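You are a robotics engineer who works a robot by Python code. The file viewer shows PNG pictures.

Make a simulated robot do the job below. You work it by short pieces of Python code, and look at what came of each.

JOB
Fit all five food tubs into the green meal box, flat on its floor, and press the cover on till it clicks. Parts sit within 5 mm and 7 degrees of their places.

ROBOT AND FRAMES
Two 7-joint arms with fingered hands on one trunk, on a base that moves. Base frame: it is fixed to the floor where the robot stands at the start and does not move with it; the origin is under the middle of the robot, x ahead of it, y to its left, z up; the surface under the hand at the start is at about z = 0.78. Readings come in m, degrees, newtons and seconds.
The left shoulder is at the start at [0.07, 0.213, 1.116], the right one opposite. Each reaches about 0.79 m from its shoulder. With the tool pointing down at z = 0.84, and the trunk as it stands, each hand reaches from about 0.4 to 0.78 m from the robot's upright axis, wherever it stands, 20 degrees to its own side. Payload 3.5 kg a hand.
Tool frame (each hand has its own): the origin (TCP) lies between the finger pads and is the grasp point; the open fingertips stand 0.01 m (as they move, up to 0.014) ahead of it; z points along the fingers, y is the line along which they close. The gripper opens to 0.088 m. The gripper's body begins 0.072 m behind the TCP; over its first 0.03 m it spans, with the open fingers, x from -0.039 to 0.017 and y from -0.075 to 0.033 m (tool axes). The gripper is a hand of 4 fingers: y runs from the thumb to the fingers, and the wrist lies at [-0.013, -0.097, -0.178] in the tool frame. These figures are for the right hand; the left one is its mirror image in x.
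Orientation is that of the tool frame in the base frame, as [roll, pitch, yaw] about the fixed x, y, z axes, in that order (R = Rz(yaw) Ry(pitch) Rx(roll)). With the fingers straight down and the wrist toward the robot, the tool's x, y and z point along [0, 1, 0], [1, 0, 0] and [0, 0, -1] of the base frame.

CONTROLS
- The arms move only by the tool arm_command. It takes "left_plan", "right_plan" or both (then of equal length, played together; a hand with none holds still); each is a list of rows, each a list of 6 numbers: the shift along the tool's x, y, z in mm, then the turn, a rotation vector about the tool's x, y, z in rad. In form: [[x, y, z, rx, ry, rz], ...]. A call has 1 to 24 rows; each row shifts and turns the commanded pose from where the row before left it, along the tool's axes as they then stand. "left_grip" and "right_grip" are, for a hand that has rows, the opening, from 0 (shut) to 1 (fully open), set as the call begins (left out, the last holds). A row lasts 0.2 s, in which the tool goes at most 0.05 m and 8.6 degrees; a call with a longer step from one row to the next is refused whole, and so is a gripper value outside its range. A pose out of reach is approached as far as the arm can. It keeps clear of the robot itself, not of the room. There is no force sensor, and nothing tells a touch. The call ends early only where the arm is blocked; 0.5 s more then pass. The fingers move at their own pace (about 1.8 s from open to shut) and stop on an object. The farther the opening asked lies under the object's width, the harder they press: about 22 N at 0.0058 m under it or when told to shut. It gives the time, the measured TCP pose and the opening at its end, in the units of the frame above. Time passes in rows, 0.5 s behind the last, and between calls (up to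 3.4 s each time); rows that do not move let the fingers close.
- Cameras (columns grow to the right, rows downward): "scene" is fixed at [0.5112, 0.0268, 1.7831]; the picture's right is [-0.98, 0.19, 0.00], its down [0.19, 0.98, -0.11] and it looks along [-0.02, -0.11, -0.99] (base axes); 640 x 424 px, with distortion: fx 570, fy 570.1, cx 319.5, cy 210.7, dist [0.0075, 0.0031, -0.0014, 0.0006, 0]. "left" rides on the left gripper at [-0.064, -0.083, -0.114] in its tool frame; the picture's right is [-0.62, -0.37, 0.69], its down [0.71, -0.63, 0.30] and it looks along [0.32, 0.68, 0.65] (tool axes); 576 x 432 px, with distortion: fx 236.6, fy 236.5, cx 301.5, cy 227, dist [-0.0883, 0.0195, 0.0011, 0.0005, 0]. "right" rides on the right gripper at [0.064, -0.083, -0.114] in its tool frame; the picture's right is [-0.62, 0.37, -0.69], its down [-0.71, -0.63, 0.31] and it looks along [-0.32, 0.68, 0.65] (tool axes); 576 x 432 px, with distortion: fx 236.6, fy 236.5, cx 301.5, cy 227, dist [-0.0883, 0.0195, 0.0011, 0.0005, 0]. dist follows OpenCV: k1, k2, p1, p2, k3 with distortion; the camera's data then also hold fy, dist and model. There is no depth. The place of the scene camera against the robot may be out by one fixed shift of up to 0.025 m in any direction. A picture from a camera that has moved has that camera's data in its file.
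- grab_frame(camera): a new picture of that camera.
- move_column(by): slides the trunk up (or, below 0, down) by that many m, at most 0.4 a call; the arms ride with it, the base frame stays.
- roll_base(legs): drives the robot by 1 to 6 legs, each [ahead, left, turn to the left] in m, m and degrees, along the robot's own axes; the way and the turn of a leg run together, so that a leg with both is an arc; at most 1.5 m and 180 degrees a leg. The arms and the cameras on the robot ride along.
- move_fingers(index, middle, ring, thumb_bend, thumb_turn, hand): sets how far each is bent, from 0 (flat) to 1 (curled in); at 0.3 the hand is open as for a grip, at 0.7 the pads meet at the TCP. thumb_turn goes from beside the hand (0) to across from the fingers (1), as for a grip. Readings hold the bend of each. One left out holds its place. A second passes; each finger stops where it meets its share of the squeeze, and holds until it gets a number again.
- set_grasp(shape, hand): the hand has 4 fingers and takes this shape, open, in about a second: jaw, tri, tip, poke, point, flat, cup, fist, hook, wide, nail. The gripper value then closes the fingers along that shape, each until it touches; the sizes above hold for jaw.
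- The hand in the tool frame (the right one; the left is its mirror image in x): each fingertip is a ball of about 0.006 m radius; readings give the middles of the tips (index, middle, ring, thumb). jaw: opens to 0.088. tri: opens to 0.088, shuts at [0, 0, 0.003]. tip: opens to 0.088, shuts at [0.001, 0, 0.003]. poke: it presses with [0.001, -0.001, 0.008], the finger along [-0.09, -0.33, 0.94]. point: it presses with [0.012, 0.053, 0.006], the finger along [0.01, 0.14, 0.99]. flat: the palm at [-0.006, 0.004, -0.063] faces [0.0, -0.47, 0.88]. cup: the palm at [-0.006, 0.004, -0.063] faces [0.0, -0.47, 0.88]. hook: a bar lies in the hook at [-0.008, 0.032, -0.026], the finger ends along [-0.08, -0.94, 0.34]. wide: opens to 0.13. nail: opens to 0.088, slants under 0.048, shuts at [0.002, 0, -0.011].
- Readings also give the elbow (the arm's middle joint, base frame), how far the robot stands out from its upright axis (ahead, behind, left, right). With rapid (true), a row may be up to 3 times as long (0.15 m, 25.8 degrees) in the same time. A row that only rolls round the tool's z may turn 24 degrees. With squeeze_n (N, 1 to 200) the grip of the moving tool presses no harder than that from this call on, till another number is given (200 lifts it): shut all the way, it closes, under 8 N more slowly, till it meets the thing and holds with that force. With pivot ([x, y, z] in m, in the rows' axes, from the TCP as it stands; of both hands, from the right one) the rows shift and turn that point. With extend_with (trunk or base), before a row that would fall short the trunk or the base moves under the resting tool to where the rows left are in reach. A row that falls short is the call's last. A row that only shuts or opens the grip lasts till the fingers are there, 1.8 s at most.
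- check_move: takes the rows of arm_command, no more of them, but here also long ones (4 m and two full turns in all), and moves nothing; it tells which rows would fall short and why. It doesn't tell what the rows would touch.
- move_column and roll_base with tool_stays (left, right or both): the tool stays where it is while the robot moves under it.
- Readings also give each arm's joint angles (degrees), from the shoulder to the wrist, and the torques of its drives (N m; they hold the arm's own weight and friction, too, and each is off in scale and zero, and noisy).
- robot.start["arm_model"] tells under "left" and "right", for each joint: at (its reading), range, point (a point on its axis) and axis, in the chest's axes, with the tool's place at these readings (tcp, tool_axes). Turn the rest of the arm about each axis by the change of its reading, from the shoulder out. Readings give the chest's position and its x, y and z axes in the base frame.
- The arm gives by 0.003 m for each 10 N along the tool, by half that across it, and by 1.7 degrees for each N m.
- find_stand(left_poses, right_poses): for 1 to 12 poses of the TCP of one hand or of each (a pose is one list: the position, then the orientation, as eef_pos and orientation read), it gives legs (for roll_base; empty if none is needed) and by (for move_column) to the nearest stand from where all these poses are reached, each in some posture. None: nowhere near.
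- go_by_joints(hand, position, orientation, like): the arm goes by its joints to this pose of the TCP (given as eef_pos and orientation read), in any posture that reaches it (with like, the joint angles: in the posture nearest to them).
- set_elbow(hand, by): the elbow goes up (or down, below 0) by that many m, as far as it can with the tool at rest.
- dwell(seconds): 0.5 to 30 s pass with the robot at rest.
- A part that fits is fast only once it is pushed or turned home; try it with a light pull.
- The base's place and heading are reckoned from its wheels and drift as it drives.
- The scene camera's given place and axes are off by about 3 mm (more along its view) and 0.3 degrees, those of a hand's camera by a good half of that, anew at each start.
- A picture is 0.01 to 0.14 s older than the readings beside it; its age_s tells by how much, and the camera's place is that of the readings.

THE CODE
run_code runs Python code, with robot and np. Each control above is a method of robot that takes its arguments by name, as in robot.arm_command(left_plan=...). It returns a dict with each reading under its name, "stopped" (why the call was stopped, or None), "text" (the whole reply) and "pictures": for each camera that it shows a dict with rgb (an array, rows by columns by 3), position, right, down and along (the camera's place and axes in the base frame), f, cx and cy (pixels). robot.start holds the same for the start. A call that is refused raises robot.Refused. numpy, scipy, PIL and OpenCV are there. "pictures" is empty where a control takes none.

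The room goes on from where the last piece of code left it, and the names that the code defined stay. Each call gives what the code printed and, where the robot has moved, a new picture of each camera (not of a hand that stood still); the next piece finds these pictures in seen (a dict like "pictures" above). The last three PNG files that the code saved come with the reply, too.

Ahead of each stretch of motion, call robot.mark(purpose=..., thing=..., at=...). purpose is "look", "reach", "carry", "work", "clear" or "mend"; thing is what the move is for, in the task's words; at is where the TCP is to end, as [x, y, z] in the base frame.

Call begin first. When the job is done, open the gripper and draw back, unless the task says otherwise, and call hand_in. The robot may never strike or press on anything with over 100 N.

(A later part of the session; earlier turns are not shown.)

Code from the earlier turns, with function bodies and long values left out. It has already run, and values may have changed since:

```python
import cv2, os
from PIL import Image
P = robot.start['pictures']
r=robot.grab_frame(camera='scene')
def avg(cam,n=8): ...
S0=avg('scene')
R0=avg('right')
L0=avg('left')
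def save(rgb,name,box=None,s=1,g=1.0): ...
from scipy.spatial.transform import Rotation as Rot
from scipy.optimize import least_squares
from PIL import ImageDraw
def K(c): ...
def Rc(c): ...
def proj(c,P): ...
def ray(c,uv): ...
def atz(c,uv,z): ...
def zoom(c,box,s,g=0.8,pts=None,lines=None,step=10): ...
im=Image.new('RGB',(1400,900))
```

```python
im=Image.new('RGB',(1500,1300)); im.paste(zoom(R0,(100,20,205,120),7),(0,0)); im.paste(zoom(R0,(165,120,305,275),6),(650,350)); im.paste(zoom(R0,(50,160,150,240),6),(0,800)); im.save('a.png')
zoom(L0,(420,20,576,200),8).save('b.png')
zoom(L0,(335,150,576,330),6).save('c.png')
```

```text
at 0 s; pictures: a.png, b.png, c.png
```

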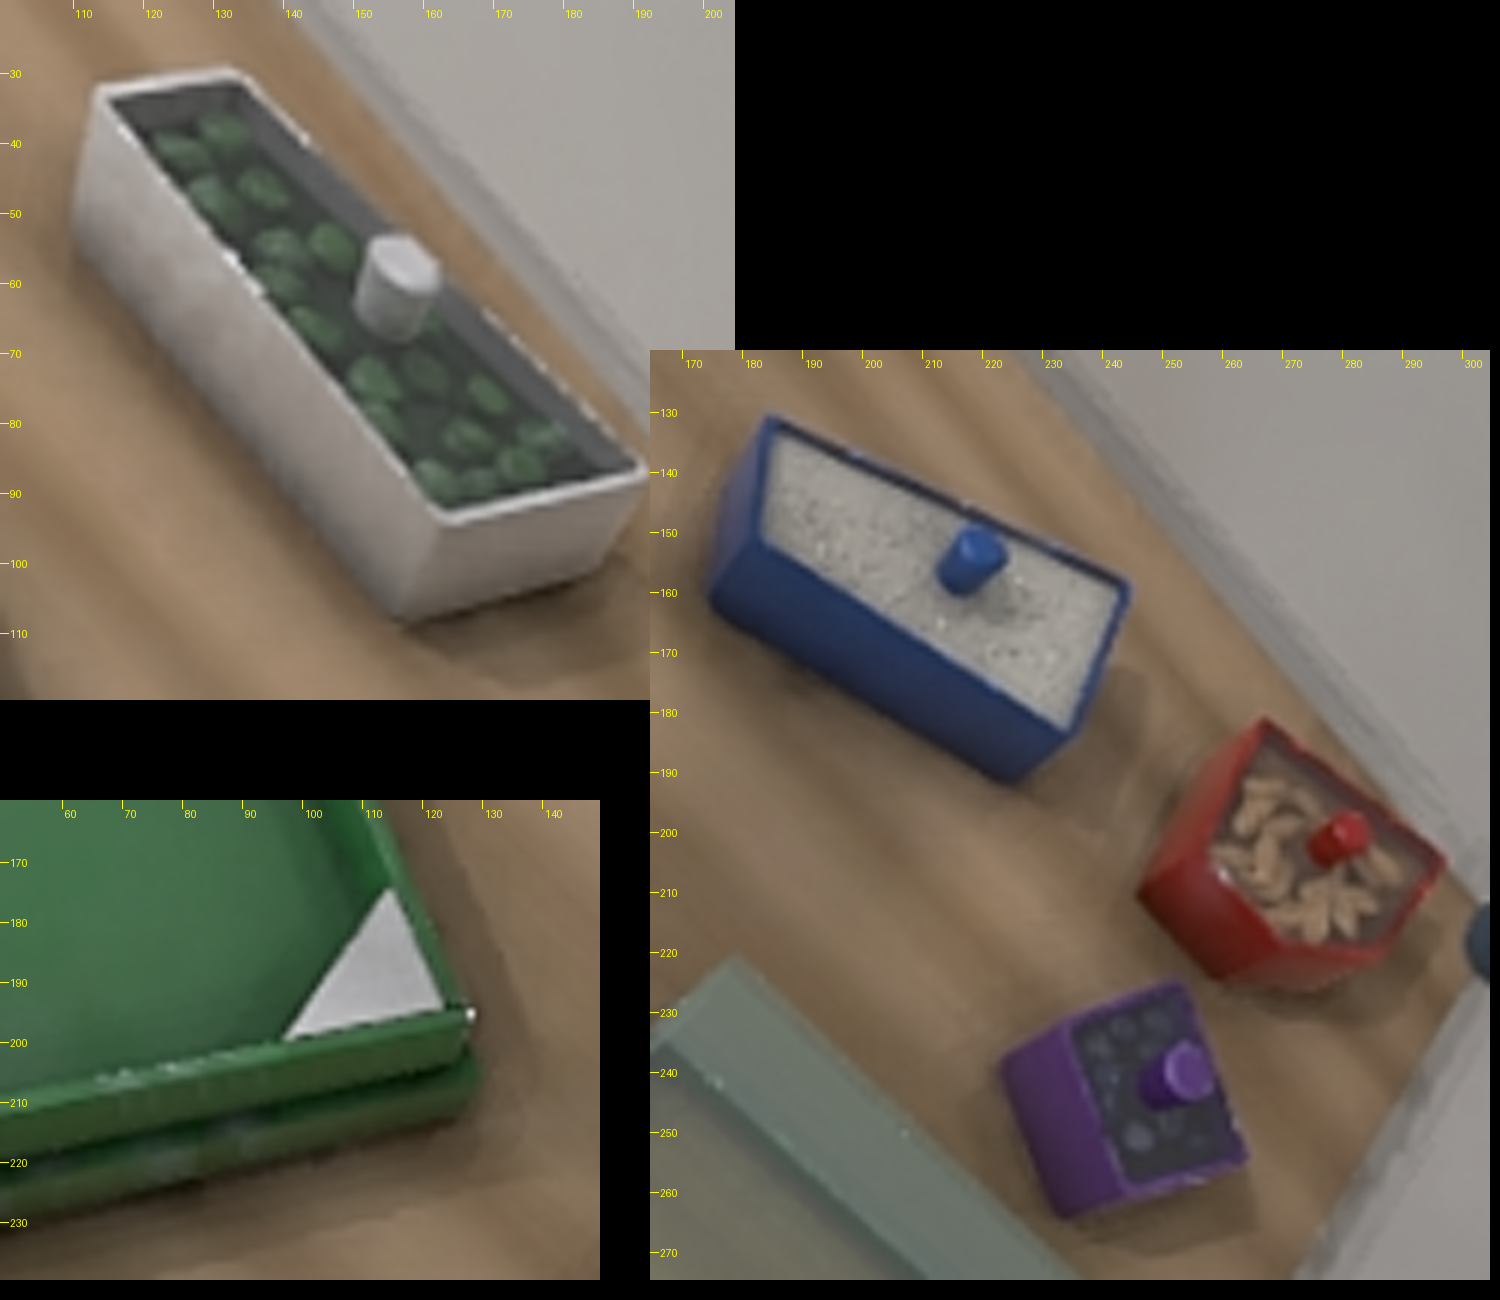

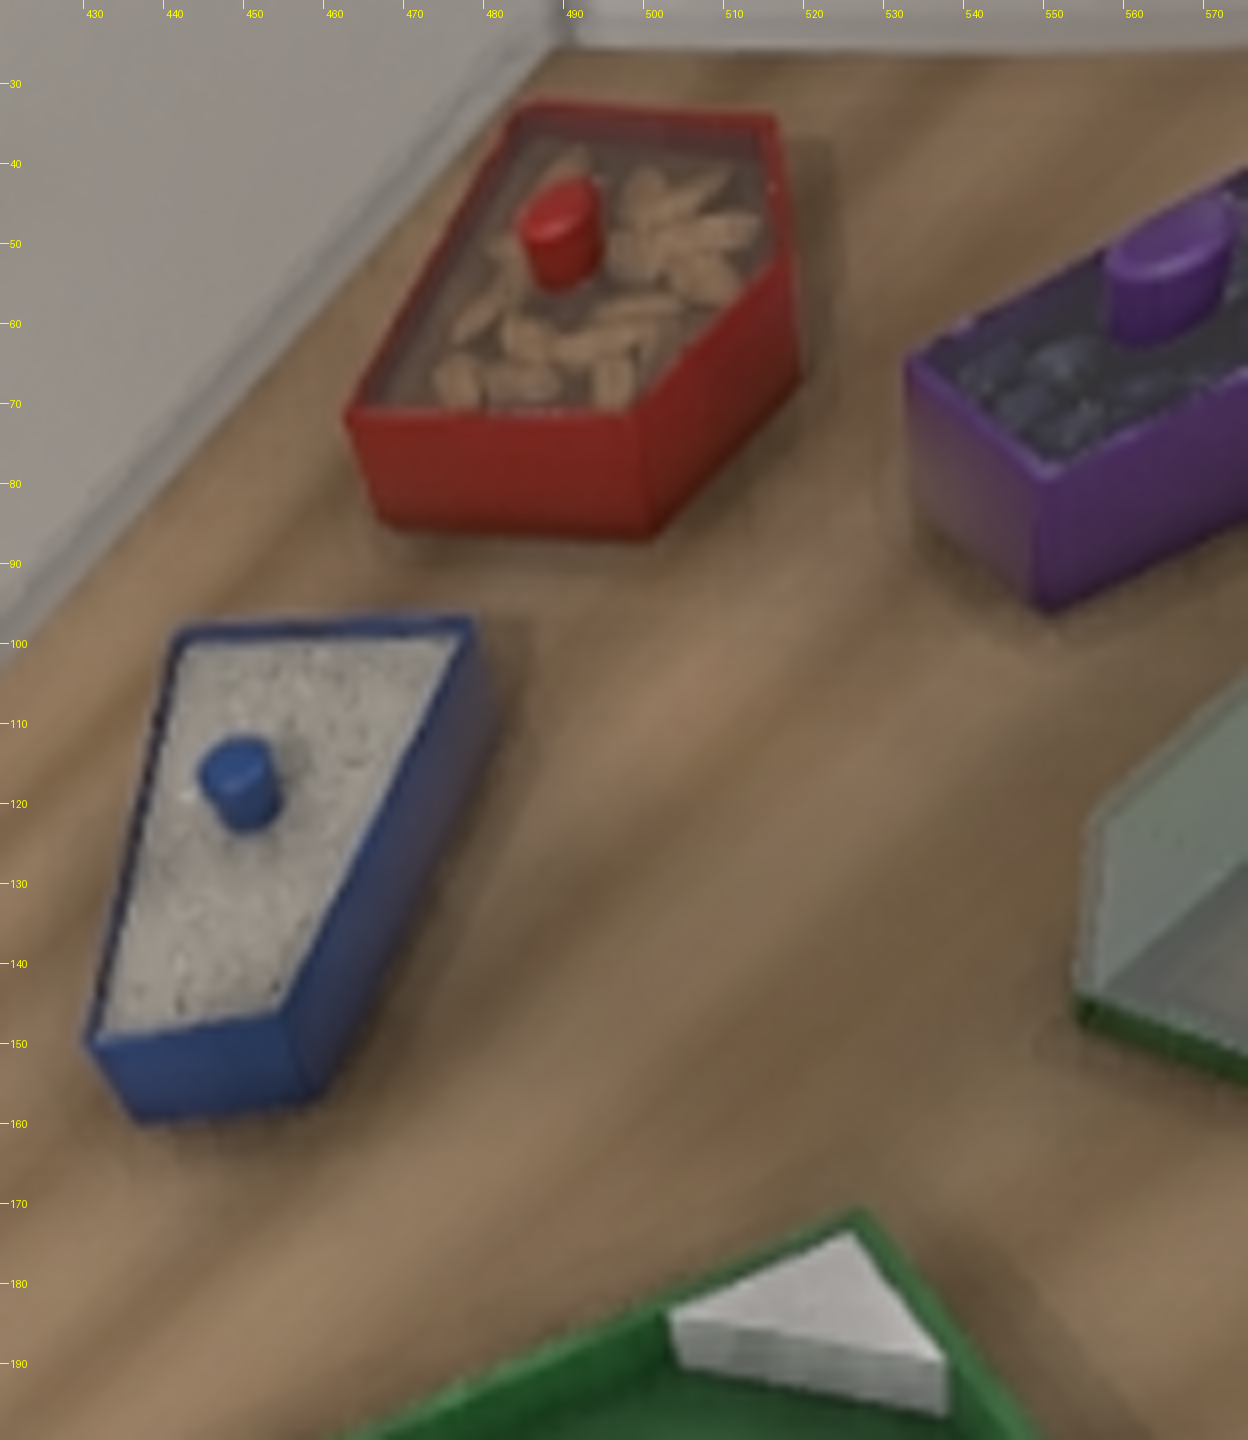

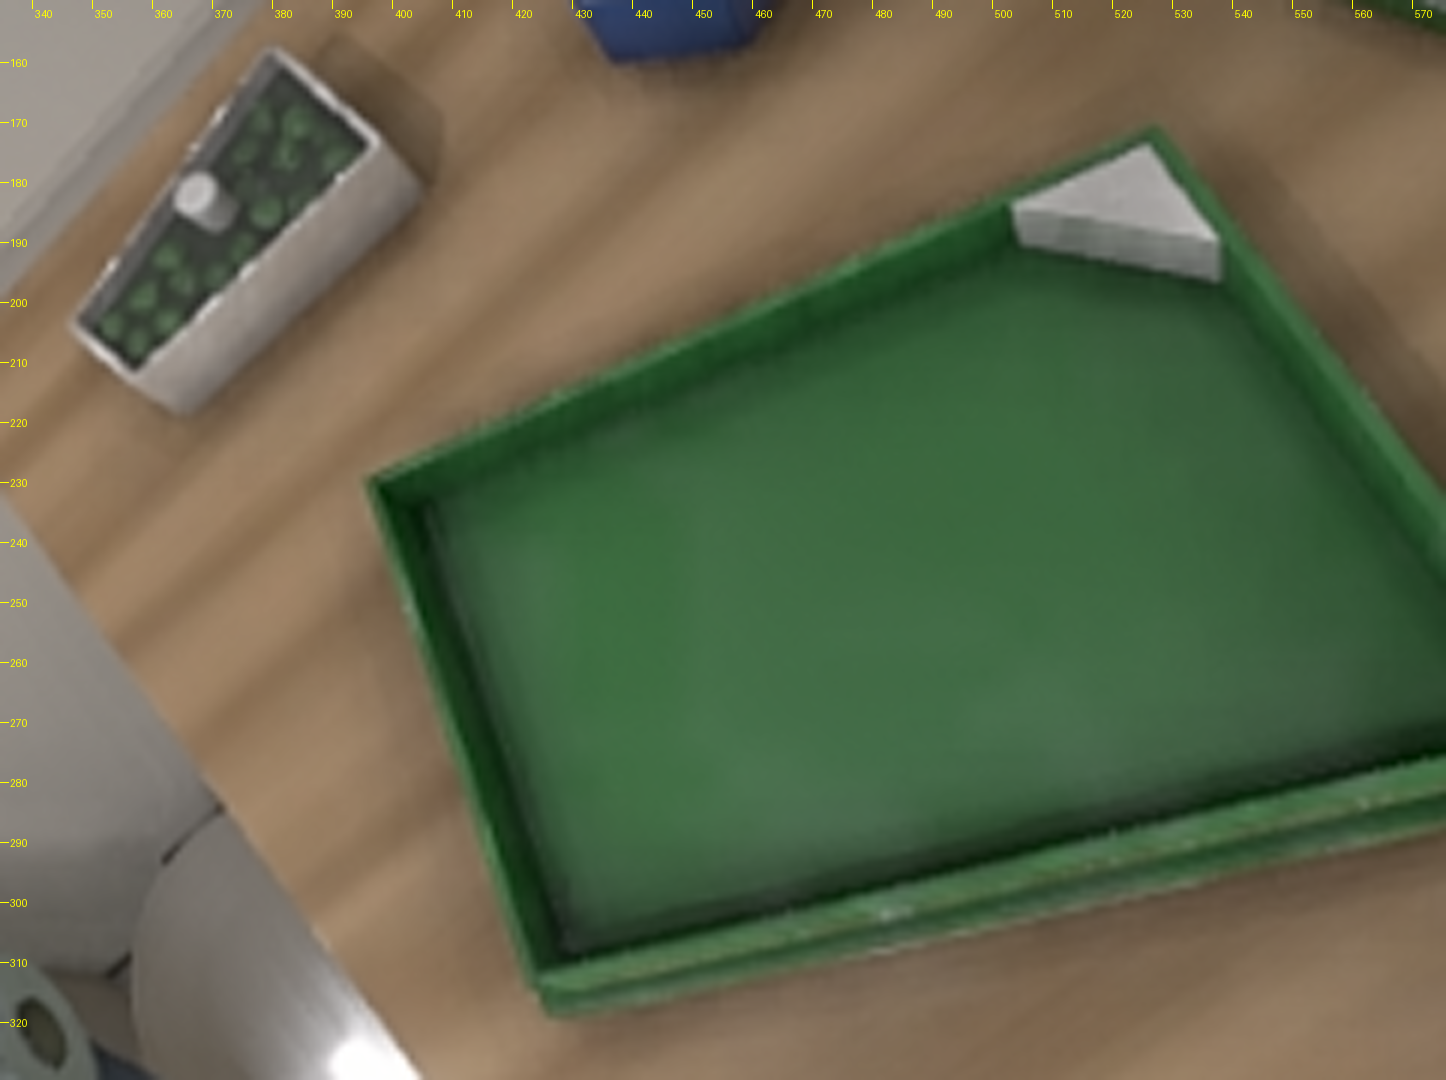

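```python
def cv(box,s,off=(0,0)):
    return lambda x,y:(box[0]+(x-off[0]+.5)/s-.5, box[1]+(y-off[1]+.5)/s-.5)
obs=[] # cam, name, level, uv
def add(cam,f,d):
    for k,p in d.items():
        lvl='t'
        if k.endswith("'"): lvl='b';k=k[:-1]
        if k.endswith('K'): lvl='k'
        if k[0]=='T': lvl='T' if lvl=='t' else 'F'
        if k[0]=='O': lvl='O'
        obs.append((cam,k,lvl,f(*p)))
add('S',cv((120,80),8),{'rA':(52,205),'rB':(338,143),'rC':(493,262),'rD':(522,442),'rE':(238,556),'rK':(275,316),"rD'":(552,475),"rE'":(280,590),
 'pA':(765,62),'pB':(957,140),'pC':(885,360),'pD':(676,310),'pK':(808,195),"pC'":(905,397),
 'bA':(308,826),'bB':(584,654),'bC':(835,1062),'bD':(702,1218),'bK':(568,915),"bC'":(853,1080),"bD'":(727,1224)})
add('S',cv((150,265),10),{'wA':(121,124),'wB':(533,70),'wC':(606,775),'wD':(364,855),'wK':(372,432),"wB'":(575,85),"wC'":(641,755)})
add('S',cv((385,165),10,(750,0)),{'yA':(843,121),'yB':(1303,108),'yC':(1328,520),'yD':(950,636),'yK':(1110,330)})
add('S',cv((250,180),8),{'T0':(319,105),'T1':(470,141),'T2':(293,255),'O0':(303,73),'O1':(1025,228),'O3':(88,1057)})
add('R',cv((100,20),7),{'wC':(95,86),'wD':(237,66),'wA':(652,470),'wB':(443,526),'wK':(405,262),"wC'":(72,228),"wB'":(400,622),"wA'":(592,574)})
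add('R',cv((165,120),6,(650,350)),{'bD':(768,413),'bA':(1133,583),'bB':(1075,738),'bC':(757,543),'bK':(981,548),"bC'":(708,598),"bB'":(1012,787),
 'rE':(1264,716),'rA':(1447,860),'rB':(1380,957),'rC':(1285,953),'rD':(1207,862),'rK':(1347,832),"rD'":(1138,892),"rC'":(1222,980),
 'pD':(1182,980),'pA':(1249,1160),'pB':(1122,1201),'pC':(1066,1020),'pK':(1188,1068),"pC'":(1000,1068),"pB'":(1063,1220)})
add('R',cv((50,160),6,(0,800)),{'T2':(390,886),'T0':(445,1007),'T1':(283,1041),'O0':(468,1015)})
add('L',cv((420,20),8),{'rA':(518,99),'rB':(776,114),'rC':(793,255),'rD':(636,418),'rE':(343,414),'rK':(560,205),"rE'":(383,530),"rD'":(652,543),"rC'":(803,378),
 'pD':(904,358),'pC':(1045,480),'pK':(1170,235),"pC'":(1047,617),"pD'":(915,510),
 'bA':(172,627),'bB':(474,615),'bC':(285,1018),'bD':(83,1045),'bK':(237,765),"bD'":(135,1125),"bC'":(323,1102),"bB'":(505,710),
 'T0':(852,1230),'T1':(948,1360),'T2':(667,1311),'O0':(860,1205),"T1'":(948,1417),"T2'":(677,1365)})
add('L',cv((335,150),6),{'wA':(274,44),'wB':(381,140),'wC':(137,383),'wD':(67,323),'wK':(196,193),"wB'":(427,192),"wC'":(182,420),'O3':(363,479),'O2':(533,988)})
cams={'S':S0,'R':R0,'L':L0}
names=sorted({o[1] for o in obs}); lv=['b','t','k','T','F','O']; z0=[.78,.81,.83,.80,.785,.80]
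def adj(c,d):
    c2=dict(c); R=Rot.from_rotvec(d[3:6]).as_matrix()
    c2['position']=np.asarray(c['position'])+d[:3]
    M=Rc(c)
    c2['right'],c2['down'],c2['along']=[R@m for m in M]
    return c2
x0=[]
for n in names:
    o=[o for o in obs if o[1]==n][0]; x0+=list(atz(cams[o[0]],o[3],z0[lv.index(o[2])])[0,:2])
x0=np.r_[x0,z0,np.zeros(18)]
N=len(names)
def res(x):
    z=x[2*N:2*N+6]; cc={k:adj(cams[k],x[2*N+6+6*i:2*N+12+6*i]) for i,k in enumerate('SRL')}
    r=[]
    for c,n,l,uv in obs:
        i=names.index(n); r+=list((proj(cc[c],[x[2*i],x[2*i+1],z[lv.index(l)]])[0]-uv)/0.5)
    d=x[2*N+6:]
    sg=np.r_[[.015]*3,[np.radians(.3)]*3,([.0018]*3+[np.radians(.2)]*3)*2]
    return np.r_[r,d/sg]
sol=least_squares(res,x0,loss='soft_l1'); x=sol.x
print('rms',np.sqrt(np.mean(sol.fun[:-18]**2))*.5)
print(dict(zip(lv,x[2*N:2*N+6].round(4)))); print(x[2*N+6:].reshape(3,6).round(4))
PT={n:x[2*i:2*i+2] for i,n in enumerate(names)}
for n in names: print(n,(PT[n]*1000).round(1))
cov=np.linalg.inv(sol.jac.T@sol.jac); print(np.sqrt(np.diag(cov))[2*N:].round(4))
CS,CR,CL=[adj(cams[k],x[2*N+6+6*i:2*N+12+6*i]) for i,k in enumerate('SRL')]
def polyinfo(V):
    V=np.array(V); n=len(V); e=np.roll(V,-1,0)-V; L=np.linalg.norm(e,axis=1); a=np.degrees(np.arctan2(e[:,1],e[:,0]))
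    ang=180-np.abs((a-np.roll(a,1)+180)%360-180)
    A=0.5*np.sum(V[:,0]*np.roll(V[:,1],-1)-V[:,1]*np.roll(V[:,0],-1))
    return L,a,ang,A
for t in 'rpbwyO':
    V=[PT[n]*1000 for n in names if n[0]==t and n[1]!='K']
    L,a,ang,A=polyinfo(V); print(t,'len',L.round(1),'dir',a.round(1),'ang',ang.round(1),'area',round(A))
```

```text
rms 0.5149125467794431
{'b': np.float64(0.7946), 't': np.float64(0.8307), 'k': np.float64(0.8471), 'T': np.float64(0.8349), 'F': np.float64(0.8128), 'O': np.float64(0.8354)}
[[ 0.0091  0.0165 -0.008   0.002   0.0013 -0.0021]
 [ 0.0017 -0.     -0.0005  0.0014  0.      0.0026]
 [-0.0021 -0.0001  0.0006 -0.0023  0.0006 -0.0031]]
O0 [543.8 -99.7]
O1 [403.7 -43. ]
O2 [486.8 143.7]
O3 [624.2  86.9]
T0 [541.8 -95.6]
T1 [514.7 -83.7]
T2 [553.  -68.6]
bA [ 756.  -154.8]
bB [ 693.3 -178.7]
bC [657.5 -85.3]
bD [689.9 -59.3]
bK [ 701.3 -122.8]
pA [ 633.3 -298.8]
pB [ 596.3 -274.7]
pC [ 620.3 -231.1]
pD [ 660.5 -249.3]
pK [ 628.4 -263. ]
rA [ 787.2 -297.2]
rB [ 726.5 -297.5]
rC [ 698.3 -268.2]
rD [ 699.  -228.4]
rE [ 761.2 -214.7]
rK [ 740.4 -258.9]
wA [773.7   1.4]
wB [707.6   6.2]
wC [715.6 119.7]
wD [756.2 124. ]
wK [738.8  57.7]
yA [365.8 -90.2]
yB [289.7 -77.7]
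yC [300.3  -9. ]
yD [366.   -2.1]
yK [332.6 -45.5]
[0.0055 0.005  0.0048 0.0046 0.005  0.0048 0.0053 0.005  0.0075 0.0049
 0.0048 0.0034 0.0023 0.0017 0.0016 0.0026 0.003  0.0034 0.0024 0.0017
 0.0016 0.0028 0.0029 0.0034]
r len [60.7 40.6 39.8 63.6 86.6] dir [-179.8  133.9   89.    12.4  -72.5] ang [ 72.8 133.6 135.1 103.4  95. ] area -5416
p len [44.2 49.8 44.1 56.5] dir [ 146.9   61.2  -24.4 -118.7] ang [85.7 94.2 94.5 85.6] area -2338
b len [ 67.  100.   41.6 116.1] dir [-159.1  111.    38.7  -55.3] ang [ 76.2  90.1 107.7  85.9] area -5760
w len [ 66.3 113.7  40.8 123.9] dir [175.8  86.    6.1 -81.8] ang [ 77.7  90.1 100.1  92.1] area -6300
y len [77.2 69.5 66.1 88.2] dir [170.6  81.2   6.  -90.1] ang [ 80.8  90.5 104.9  83.8] area -5577
O len [151.2 204.4 148.7 203.2] dir [ 158.    66.   -22.4 -113.3] ang [91.3 88.  91.6 89.1] area -30552
at 0 s; pictures: none, as the robot has not moved
```

```python
print('table',atz(CS,[(104,87),(416,30.5),(154,398)],0.79).round(3))
def Rh(h,tilt=None):
    return Rot.from_euler('xyz',[180,0,90+h],degrees=True).as_matrix()
state=robot.start
def pose(hand,st=None):
    st=st or state
    return np.array(st[hand+'_eef_pos']),Rot.from_euler('xyz',st[hand+'_orientation'],degrees=True).as_matrix()
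def rows_between(p0,R0_,p1,R1):
    return list(R0_.T@(p1-p0)*1000)+list(Rot.from_matrix(R0_.T@R1).as_rotvec())
p,R=pose('right')
r=robot.check_move(right_plan=[rows_between(p,R,np.array([.74,-.259,.845]),Rh(0))])
print(r)
r=robot.find_stand(right_poses=[[.74,-.259,.845,180,0,90]])
print(r)
```

```text
table [[ 0.832 -0.351  0.79 ]
 [ 0.266 -0.349  0.79 ]
 [ 0.831  0.196  0.79 ]]
{'stopped': None, 'text': 'every row is in reach\nright fingertips at the last pose, as now bent (base frame): [[0.789, -0.253, 0.844], [0.79, -0.267, 0.843], [0.79, -0.281, 0.846], [0.69, -0.258, 0.845]]', 'every row is in reach': '', 'right fingertips at the last pose, as now bent (base frame)': [[0.789, -0.253, 0.844], [0.79, -0.267, 0.843], [0.79, -0.281, 0.846], [0.69, -0.258, 0.845]], 'pictures': {}}
{'stopped': None, 'text': 'legs: [[0.075, -0.075, 0.0], [0.0, 0.0, 15.0]]\nby: 0.0', 'legs': [[0.075, -0.075, 0.0], [0.0, 0.0, 15.0]], 'by': 0.0, 'pictures': {}}
at 0 s; pictures: scene
```

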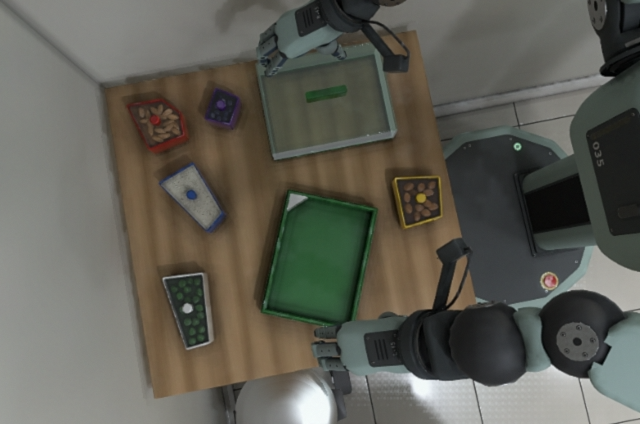

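```python
def R2(a): a=np.radians(a); return np.array([[np.cos(a),-np.sin(a)],[np.sin(a),np.cos(a)]])
TUB={t:dict(V=np.array([PT[n] for n in names if n[0]==t and n[1]!='K']),K=PT[t+'K']) for t in 'rpbwy'}
def centroid(V):
    x,y=V[:,0],V[:,1];x1,y1=np.roll(x,-1),np.roll(y,-1);c=x*y1-x1*y;A=c.sum()/2
    return np.array([((x+x1)*c).sum(),((y+y1)*c).sum()])/(6*A)
for t in TUB: print(t,((centroid(TUB[t]['V'])-TUB[t]['K'])*1000).round(1))
def edge_d(a,b,P): # signed distance, positive to the left of a->b (outside for clockwise polygons)
    e=(b-a)/np.linalg.norm(b-a); return (np.atleast_2d(P)-a)@np.array([-e[1],e[0]])
def layout(TUB,BOX,TRI,rot0={'r':67,'w':-18.5,'y':-103.3,'b':136.4,'p':-161.6}):
    order='rwybp'; c=BOX.mean(0)
    def place(x): return {t:(TUB[t]['V']-TUB[t]['K'])@R2(x[3*i+2]).T+x[3*i:3*i+2] for i,t in enumerate(order)}
    def gaps(x):
        W=place(x); g=[]
        wall=lambda i,P:-edge_d(BOX[i],BOX[(i+1)%4],P)
        g+=list(wall(3,W['r'][[0,1]]))+list(wall(0,W['r'][[2,3]]))+list(-edge_d(TRI[0],TRI[1],W['r'][[1,2]]))
        g+=list(wall(0,W['w'][[0,1]]))+list(wall(1,W['w'][[1,2]]))
        g+=list(wall(1,W['y'][[0,1]]))+list(wall(2,W['y'][[1,2]]))
        g+=list(wall(2,W['b'][[0,1]]))+list(wall(3,W['b'][[1,2]]))
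        g+=list(edge_d(W['w'][3],W['w'][0],W['r'][[3,4]]))+list(edge_d(W['y'][3],W['y'][0],W['w'][[2,3]]))
        g+=list(edge_d(W['b'][3],W['b'][0],W['y'][[2,3]]))+list(edge_d(W['r'][4],W['r'][0],W['b'][[2,3]]))
        g+=list(edge_d(W['w'][3],W['w'][0],W['p'][[3,0]]))+list(edge_d(W['r'][4],W['r'][0],W['p'][[0,1]]))
        g+=list(edge_d(W['b'][3],W['b'][0],W['p'][[1,2]]))+list(edge_d(W['y'][3],W['y'][0],W['p'][[2,3]]))
        return np.array(g)*1000
    x0=np.array(sum([[*(c+(BOX[i]-c)*.5 if i<4 else c),rot0[t]] for i,t in enumerate(order)],[])+[2.])
    s=least_squares(lambda x:gaps(x)-x[-1],x0)
    return {t:s.x[3*i:3*i+3] for i,t in enumerate(order)},place(s.x),gaps(s.x)
O=np.array([PT['O%d'%i] for i in range(4)]); bc=O.mean(0); ba=157.3
def rect(c,a,w,l): return np.array([[-w/2,l/2],[w/2,l/2],[w/2,-l/2],[-w/2,-l/2]])@R2(a).T+c
BOX=rect(bc,ba,.144,.198); print(BOX,O)
LAY,W,g=layout(TUB,BOX,np.array([PT['T2'],PT['T1']]))
print(LAY,g.round(1))
zoom(S0,(250,180,390,335),7,lines=[proj(CS,np.c_[np.r_[V,V[:1]],np.full(len(V)+1,.835)]) for V in list(W.values())+[BOX]]).save('a.png')
# arm model
AM=robot.start['arm_model']
def fk(hand,q,chest=None):
    m=AM[hand]; R=np.eye(3); t=np.zeros(3); pts=[];axs=[]
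    for i in range(7):
        p=np.array(m['point'][i]);a=np.array(m['axis'][i]);a=a/np.linalg.norm(a)
        pts.append(R@p+t); axs.append(R@a)
        Ri=Rot.from_rotvec(a*np.radians(q[i]-m['at'][i])).as_matrix()
        t=t+R@(p-Ri@p); R=R@Ri
    P=R@np.array(m['tcp'])+t; Q=R@np.array(m['tool_axes']).T
    c0,C=chest if chest is not None else (np.array(state['chest position']),np.array(state['chest axes']).T)
    return C@P+c0,C@Q,np.array(pts)@C.T+c0,np.array(axs)@C.T
print(fk('right',state['right_joint angles'])[:3])
```

```text
r [-0.1 -0.5]
p [-0.4 -0.7]
b [ 0.5 -0.2]
w [-0.   0.5]
y [-0.8 -0.3]
[[ 0.54284193 -0.097151  ]
 [ 0.40999644 -0.04158053]
 [ 0.48640584  0.14108201]
 [ 0.61925132  0.08551154]] [[ 0.54382259 -0.09973437]
 [ 0.40366488 -0.04302202]
 [ 0.48677661  0.14369294]
 [ 0.62423145  0.08692546]]
{'r': array([ 5.24996631e-01, -2.65819127e-02,  6.03209617e+01]), 'w': array([ 4.57545599e-01, -7.62894768e-03, -1.75990004e+01]), 'y': array([ 5.04259174e-01,  7.12828860e-02, -1.21318962e+02]), 'b': array([5.73853590e-01, 5.43694617e-02, 1.37900339e+02]), 'p': array([ 5.18158851e-01,  1.19452662e-02, -1.53557559e+02])} [ -0.1   7.   15.3  20.8  10.5  15.7  -3.3  -4.4   4.2   2.1  -5.7  18.1
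  10.3  31.1  -2.1  -3.9   3.8   1.    0.2   8.8   3.8 -10.2  -2.1  18.2
   2.1  -4.3  12.1   5.   28.1  32.4   2.8  -1.6  20.   44.4]
(array([ 0.48595357, -0.23561543,  1.04720601]), array([[-1.52323102e-04,  1.00000662e+00,  2.63479014e-03],
       [ 9.99999765e-01,  1.49588795e-04,  7.11427229e-04],
       [ 7.11406534e-04,  2.63490759e-03, -1.00000640e+00]]), array([[ 0.06960096, -0.14530008,  1.11670946],
       [ 0.06960097, -0.21280008,  1.11669596],
       [ 0.08553213, -0.22187885,  1.20326396],
       [ 0.15093086, -0.2447516 ,  1.40004558],
       [ 0.33500866, -0.24680517,  1.27326437],
       [ 0.38866084, -0.24836455,  1.22480973],
       [ 0.42180988, -0.24832727,  1.18097096]]))
at 0 s; pictures: a.png
```

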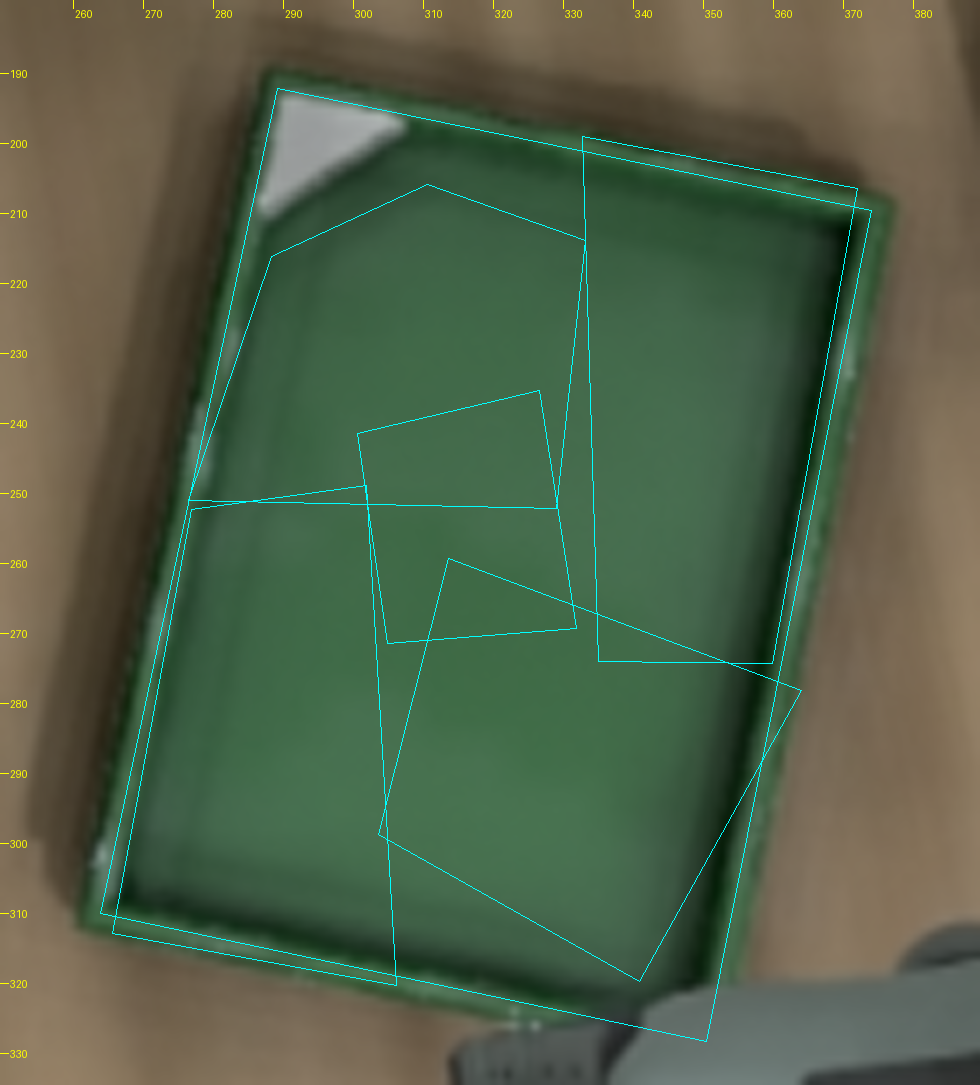

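```python
def layout(TUB,BOX,TRI,rot0={'r':67,'w':-18.5,'y':-103.3,'b':136.4,'p':-161.6}):
    order='rwybp'; c=BOX.mean(0)
    def place(x): return {t:(TUB[t]['V']-TUB[t]['K'])@R2(x[3*i+2]).T+x[3*i:3*i+2] for i,t in enumerate(order)}
    def gaps(x):
        W=place(x); g=[]
        wall=lambda i,P:-edge_d(BOX[i],BOX[(i+1)%4],P)
        g+=list(wall(3,W['r'][[0,1]]))+list(wall(0,W['r'][[2,3]]))+list(-edge_d(TRI[0],TRI[1],W['r'][[1,2]]))
        g+=list(wall(0,W['w'][[0,1]]))+list(wall(1,W['w'][[1,2]]))
        g+=list(wall(1,W['y'][[0,1]]))+list(wall(2,W['y'][[1,2]]))
        g+=list(wall(2,W['b'][[0,1]]))+list(wall(3,W['b'][[1,2]]))
        g+=list(edge_d(W['w'][3],W['w'][0],W['r'][[3,4]]))+list(edge_d(W['y'][3],W['y'][0],W['w'][[2,3]]))
        g+=list(edge_d(W['b'][3],W['b'][0],W['y'][[2,3]]))+list(edge_d(W['r'][4],W['r'][0],W['b'][[2,3]]))
        g+=list(edge_d(W['w'][3],W['w'][0],W['p'][[3,0]]))+list(edge_d(W['r'][4],W['r'][0],W['p'][[2,3]]))
        g+=list(edge_d(W['b'][3],W['b'][0],W['p'][[1,2]]))+list(edge_d(W['y'][3],W['y'][0],W['p'][[0,1]]))
        return np.array(g)*1000
    x0=np.array(sum([[*(c+(BOX[i]-c)*.5 if i<4 else c),rot0[t]] for i,t in enumerate(order)],[])+[2.])
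    s=least_squares(lambda x:gaps(x)-x[-1],x0)
    return {t:s.x[3*i:3*i+3] for i,t in enumerate(order)},place(s.x),gaps(s.x)
np.set_printoptions(suppress=True,linewidth=160)
LAY,W,g=layout(TUB,BOX,np.array([PT['T2'],PT['T1']]))
print(LAY,g.round(1))
zoom(S0,(250,180,390,335),7,lines=[proj(CS,np.c_[np.r_[V,V[:1]],np.full(len(V)+1,.835)]) for V in list(W.values())+[BOX]]).save('a.png')
def fkf(hand,q,c0,C):
    m=AM[hand]; R=np.eye(3); t=np.zeros(3); pts=np.zeros((7,3));axs=np.zeros((7,3))
    for i in range(7):
        p=AMP[hand][0][i];a=AMP[hand][1][i]
        pts[i]=R@p+t; axs[i]=R@a
        Ri=cv2.Rodrigues(a*np.radians(q[i]-m['at'][i]))[0]
        t=t+R@(p-Ri@p); R=R@Ri
    return C@(R@AMP[hand][2]+t)+c0,C@R@AMP[hand][3],pts@C.T+c0,axs@C.T
AMP={}
for h in AM:
    a=np.array(AM[h]['axis']);u,s,vt=np.linalg.svd(np.array(AM[h]['tool_axes']).T)
    AMP[h]=(np.array(AM[h]['point']),a/np.linalg.norm(a,axis=1,keepdims=True),np.array(AM[h]['tcp']),u@vt)
def ik(hand,P,Q,q0,c0=np.array([.0023,0,1.1165]),C=np.eye(3),it=60,margin=2):
    lo,hi=np.array(AM[hand]['range']).T; lo=lo+margin;hi=hi-margin; q=np.clip(np.array(q0,float),lo,hi)
    for k in range(it):
        p,R,pts,axs=fkf(hand,q,c0,C)
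        e=np.r_[P-p,0.3*cv2.Rodrigues(Q@R.T)[0].ravel()]
        if np.linalg.norm(e)<3e-4: return q,True
        J=np.r_[np.cross(axs,p-pts).T,0.3*axs.T]
        free=np.ones(7,bool)
        for _ in range(3):
            Jf=J*free; dq=np.degrees(Jf.T@np.linalg.solve(Jf@Jf.T+1e-4*np.eye(6),e))
            bad=((q<=lo+1e-6)&(dq<0))|((q>=hi-1e-6)&(dq>0))
            if not bad.any(): break
            free&=~bad
        dq*=min(1,20/np.abs(dq).max()+1e-9); q=np.clip(q+dq,lo,hi)
    return q,False
def hrange(hand,xy,z=.845,c0=np.array([.0023,0,1.1165])):
    out=[]
    h0=45 if hand=='right' else -45
    for start in [h0,0,2*h0,3*h0]:
        q,ok=ik(hand,np.r_[xy,z],Rh(start),robot.start[hand+'_joint angles'],c0,it=150)
        if ok: break
    if not ok: return None
    for sgn in(-1,1):
        h=start;qq=q
        while abs(h)<300:
            q2,ok=ik(hand,np.r_[xy,z],Rh(h+5*sgn),qq,c0)
            if not ok:break
            h+=5*sgn;qq=q2
        out.append(h)
    return out
for dz in(0,-.1,.1):
  c0=np.array([.0023,0,1.1165+dz]); print('dz',dz)
  for t in 'rwybp':
    print(t,round(LAY[t][2]),[(h,hrange(h,TUB[t]['K'],c0=c0),hrange(h,LAY[t][:2],.865,c0=c0)) for h in('right','left')])
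```

```text
{'r': array([ 0.521673  , -0.03960149, 67.47458817]), 'w': array([  0.45954356,  -0.00171402, -18.4973559 ]), 'y': array([   0.50868909,    0.08880553, -103.8489928 ]), 'b': array([  0.57193126,   0.04880467, 136.39315809]), 'p': array([   0.51531755,    0.02221459, -160.90331697])} [3.5 3.1 2.9 3.4 1.6 1.8 2.3 2.2 2.9 2.6 1.7 2.4 2.2 2.1 2.7 2.7 2.1 2.  2.8 2.5 2.8 1.6 2.8 1.4 2.8 2.7 2.8 2.1 2.2 2.4 2.1 2.8 2.3 2.3]
dz 0
r 67 [('right', [-35, 10], [-60, 225]), ('left', None, [-150, 35])]
w -18 [('right', None, [-50, 215]), ('left', None, [-215, 50])]
y -104 [('right', [-175, 0], [-20, 145]), ('left', [-195, 0], [-240, 85])]
b 136 [('right', [-50, 50], [-25, 115]), ('left', None, [-130, 55])]
p -161 [('right', [-110, 85], [-40, 165]), ('left', None, [-205, 55])]
dz -0.1
r 67 [('right', [-40, 20], [-60, 190]), ('left', None, [-155, 35])]
w -18 [('right', None, [-55, 225]), ('left', [-15, 5], [-225, 50])]
y -104 [('right', [70, 210], [-20, 145]), ('left', [-205, 25], [-245, 80])]
b 136 [('right', [-55, 55], [-25, 120]), ('left', None, [-135, 55])]
p -161 [('right', [-115, 90], [-40, 170]), ('left', None, [-190, 55])]
dz 0.1
r 67 [('right', None, [-60, 155]), ('left', None, [-135, 35])]
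w -18 [('right', None, [-45, 200]), ('left', None, [-200, 45])]
y -104 [('right', [-15, 195], [-20, 130]), ('left', [-185, -5], [-250, 80])]
b 136 [('right', [-30, 30], [-55, 100]), ('left', None, [-115, 55])]
p -161 [('right', [-95, 70], [-40, 145]), ('left', None, [-155, 55])]
at 0 s; pictures: a.png
```

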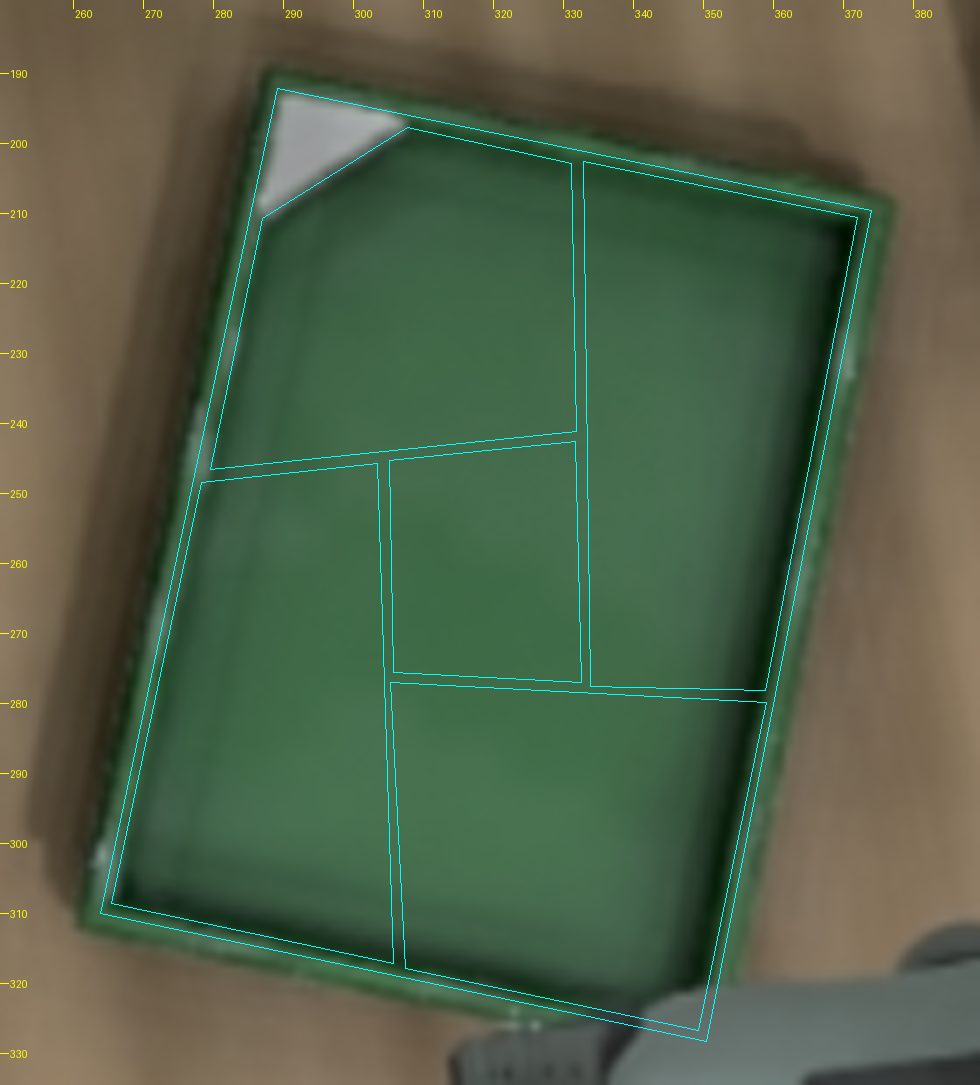

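```python
save(L0['rgb'],'a.png',(100,230,480,432),3.5,0.6)
zoom(S0,(240,20,420,175),7).save('b.png')
zoom(R0,(0,205,290,432),5).save('c.png')
print('wall/floor',atz(CS,[(440,117),(570,95)],0).round(3))
for z in(.7,.9): print('counter',z,atz(CL,[(215,305),(232,430),(175,400)],z).round(2))
print('base front',atz(CS,[(445,165),(470,290),(510,125),(540,305)],0.25).round(3))
```

```text
wall/floor [[ 0.046 -0.368  0.   ]
 [-0.376 -0.359  0.   ]]
counter 0.7 [[1.05 0.89 0.7 ]
 [0.57 0.91 0.7 ]
 [0.83 1.36 0.7 ]]
counter 0.9 [[0.8  0.57 0.9 ]
 [0.5  0.59 0.9 ]
 [0.67 0.86 0.9 ]]
base front [[ 0.128 -0.177  0.25 ]
 [ 0.135  0.164  0.25 ]
 [-0.07  -0.252  0.25 ]
 [-0.038  0.237  0.25 ]]
at 0 s; pictures: a.png, b.png, c.png
```

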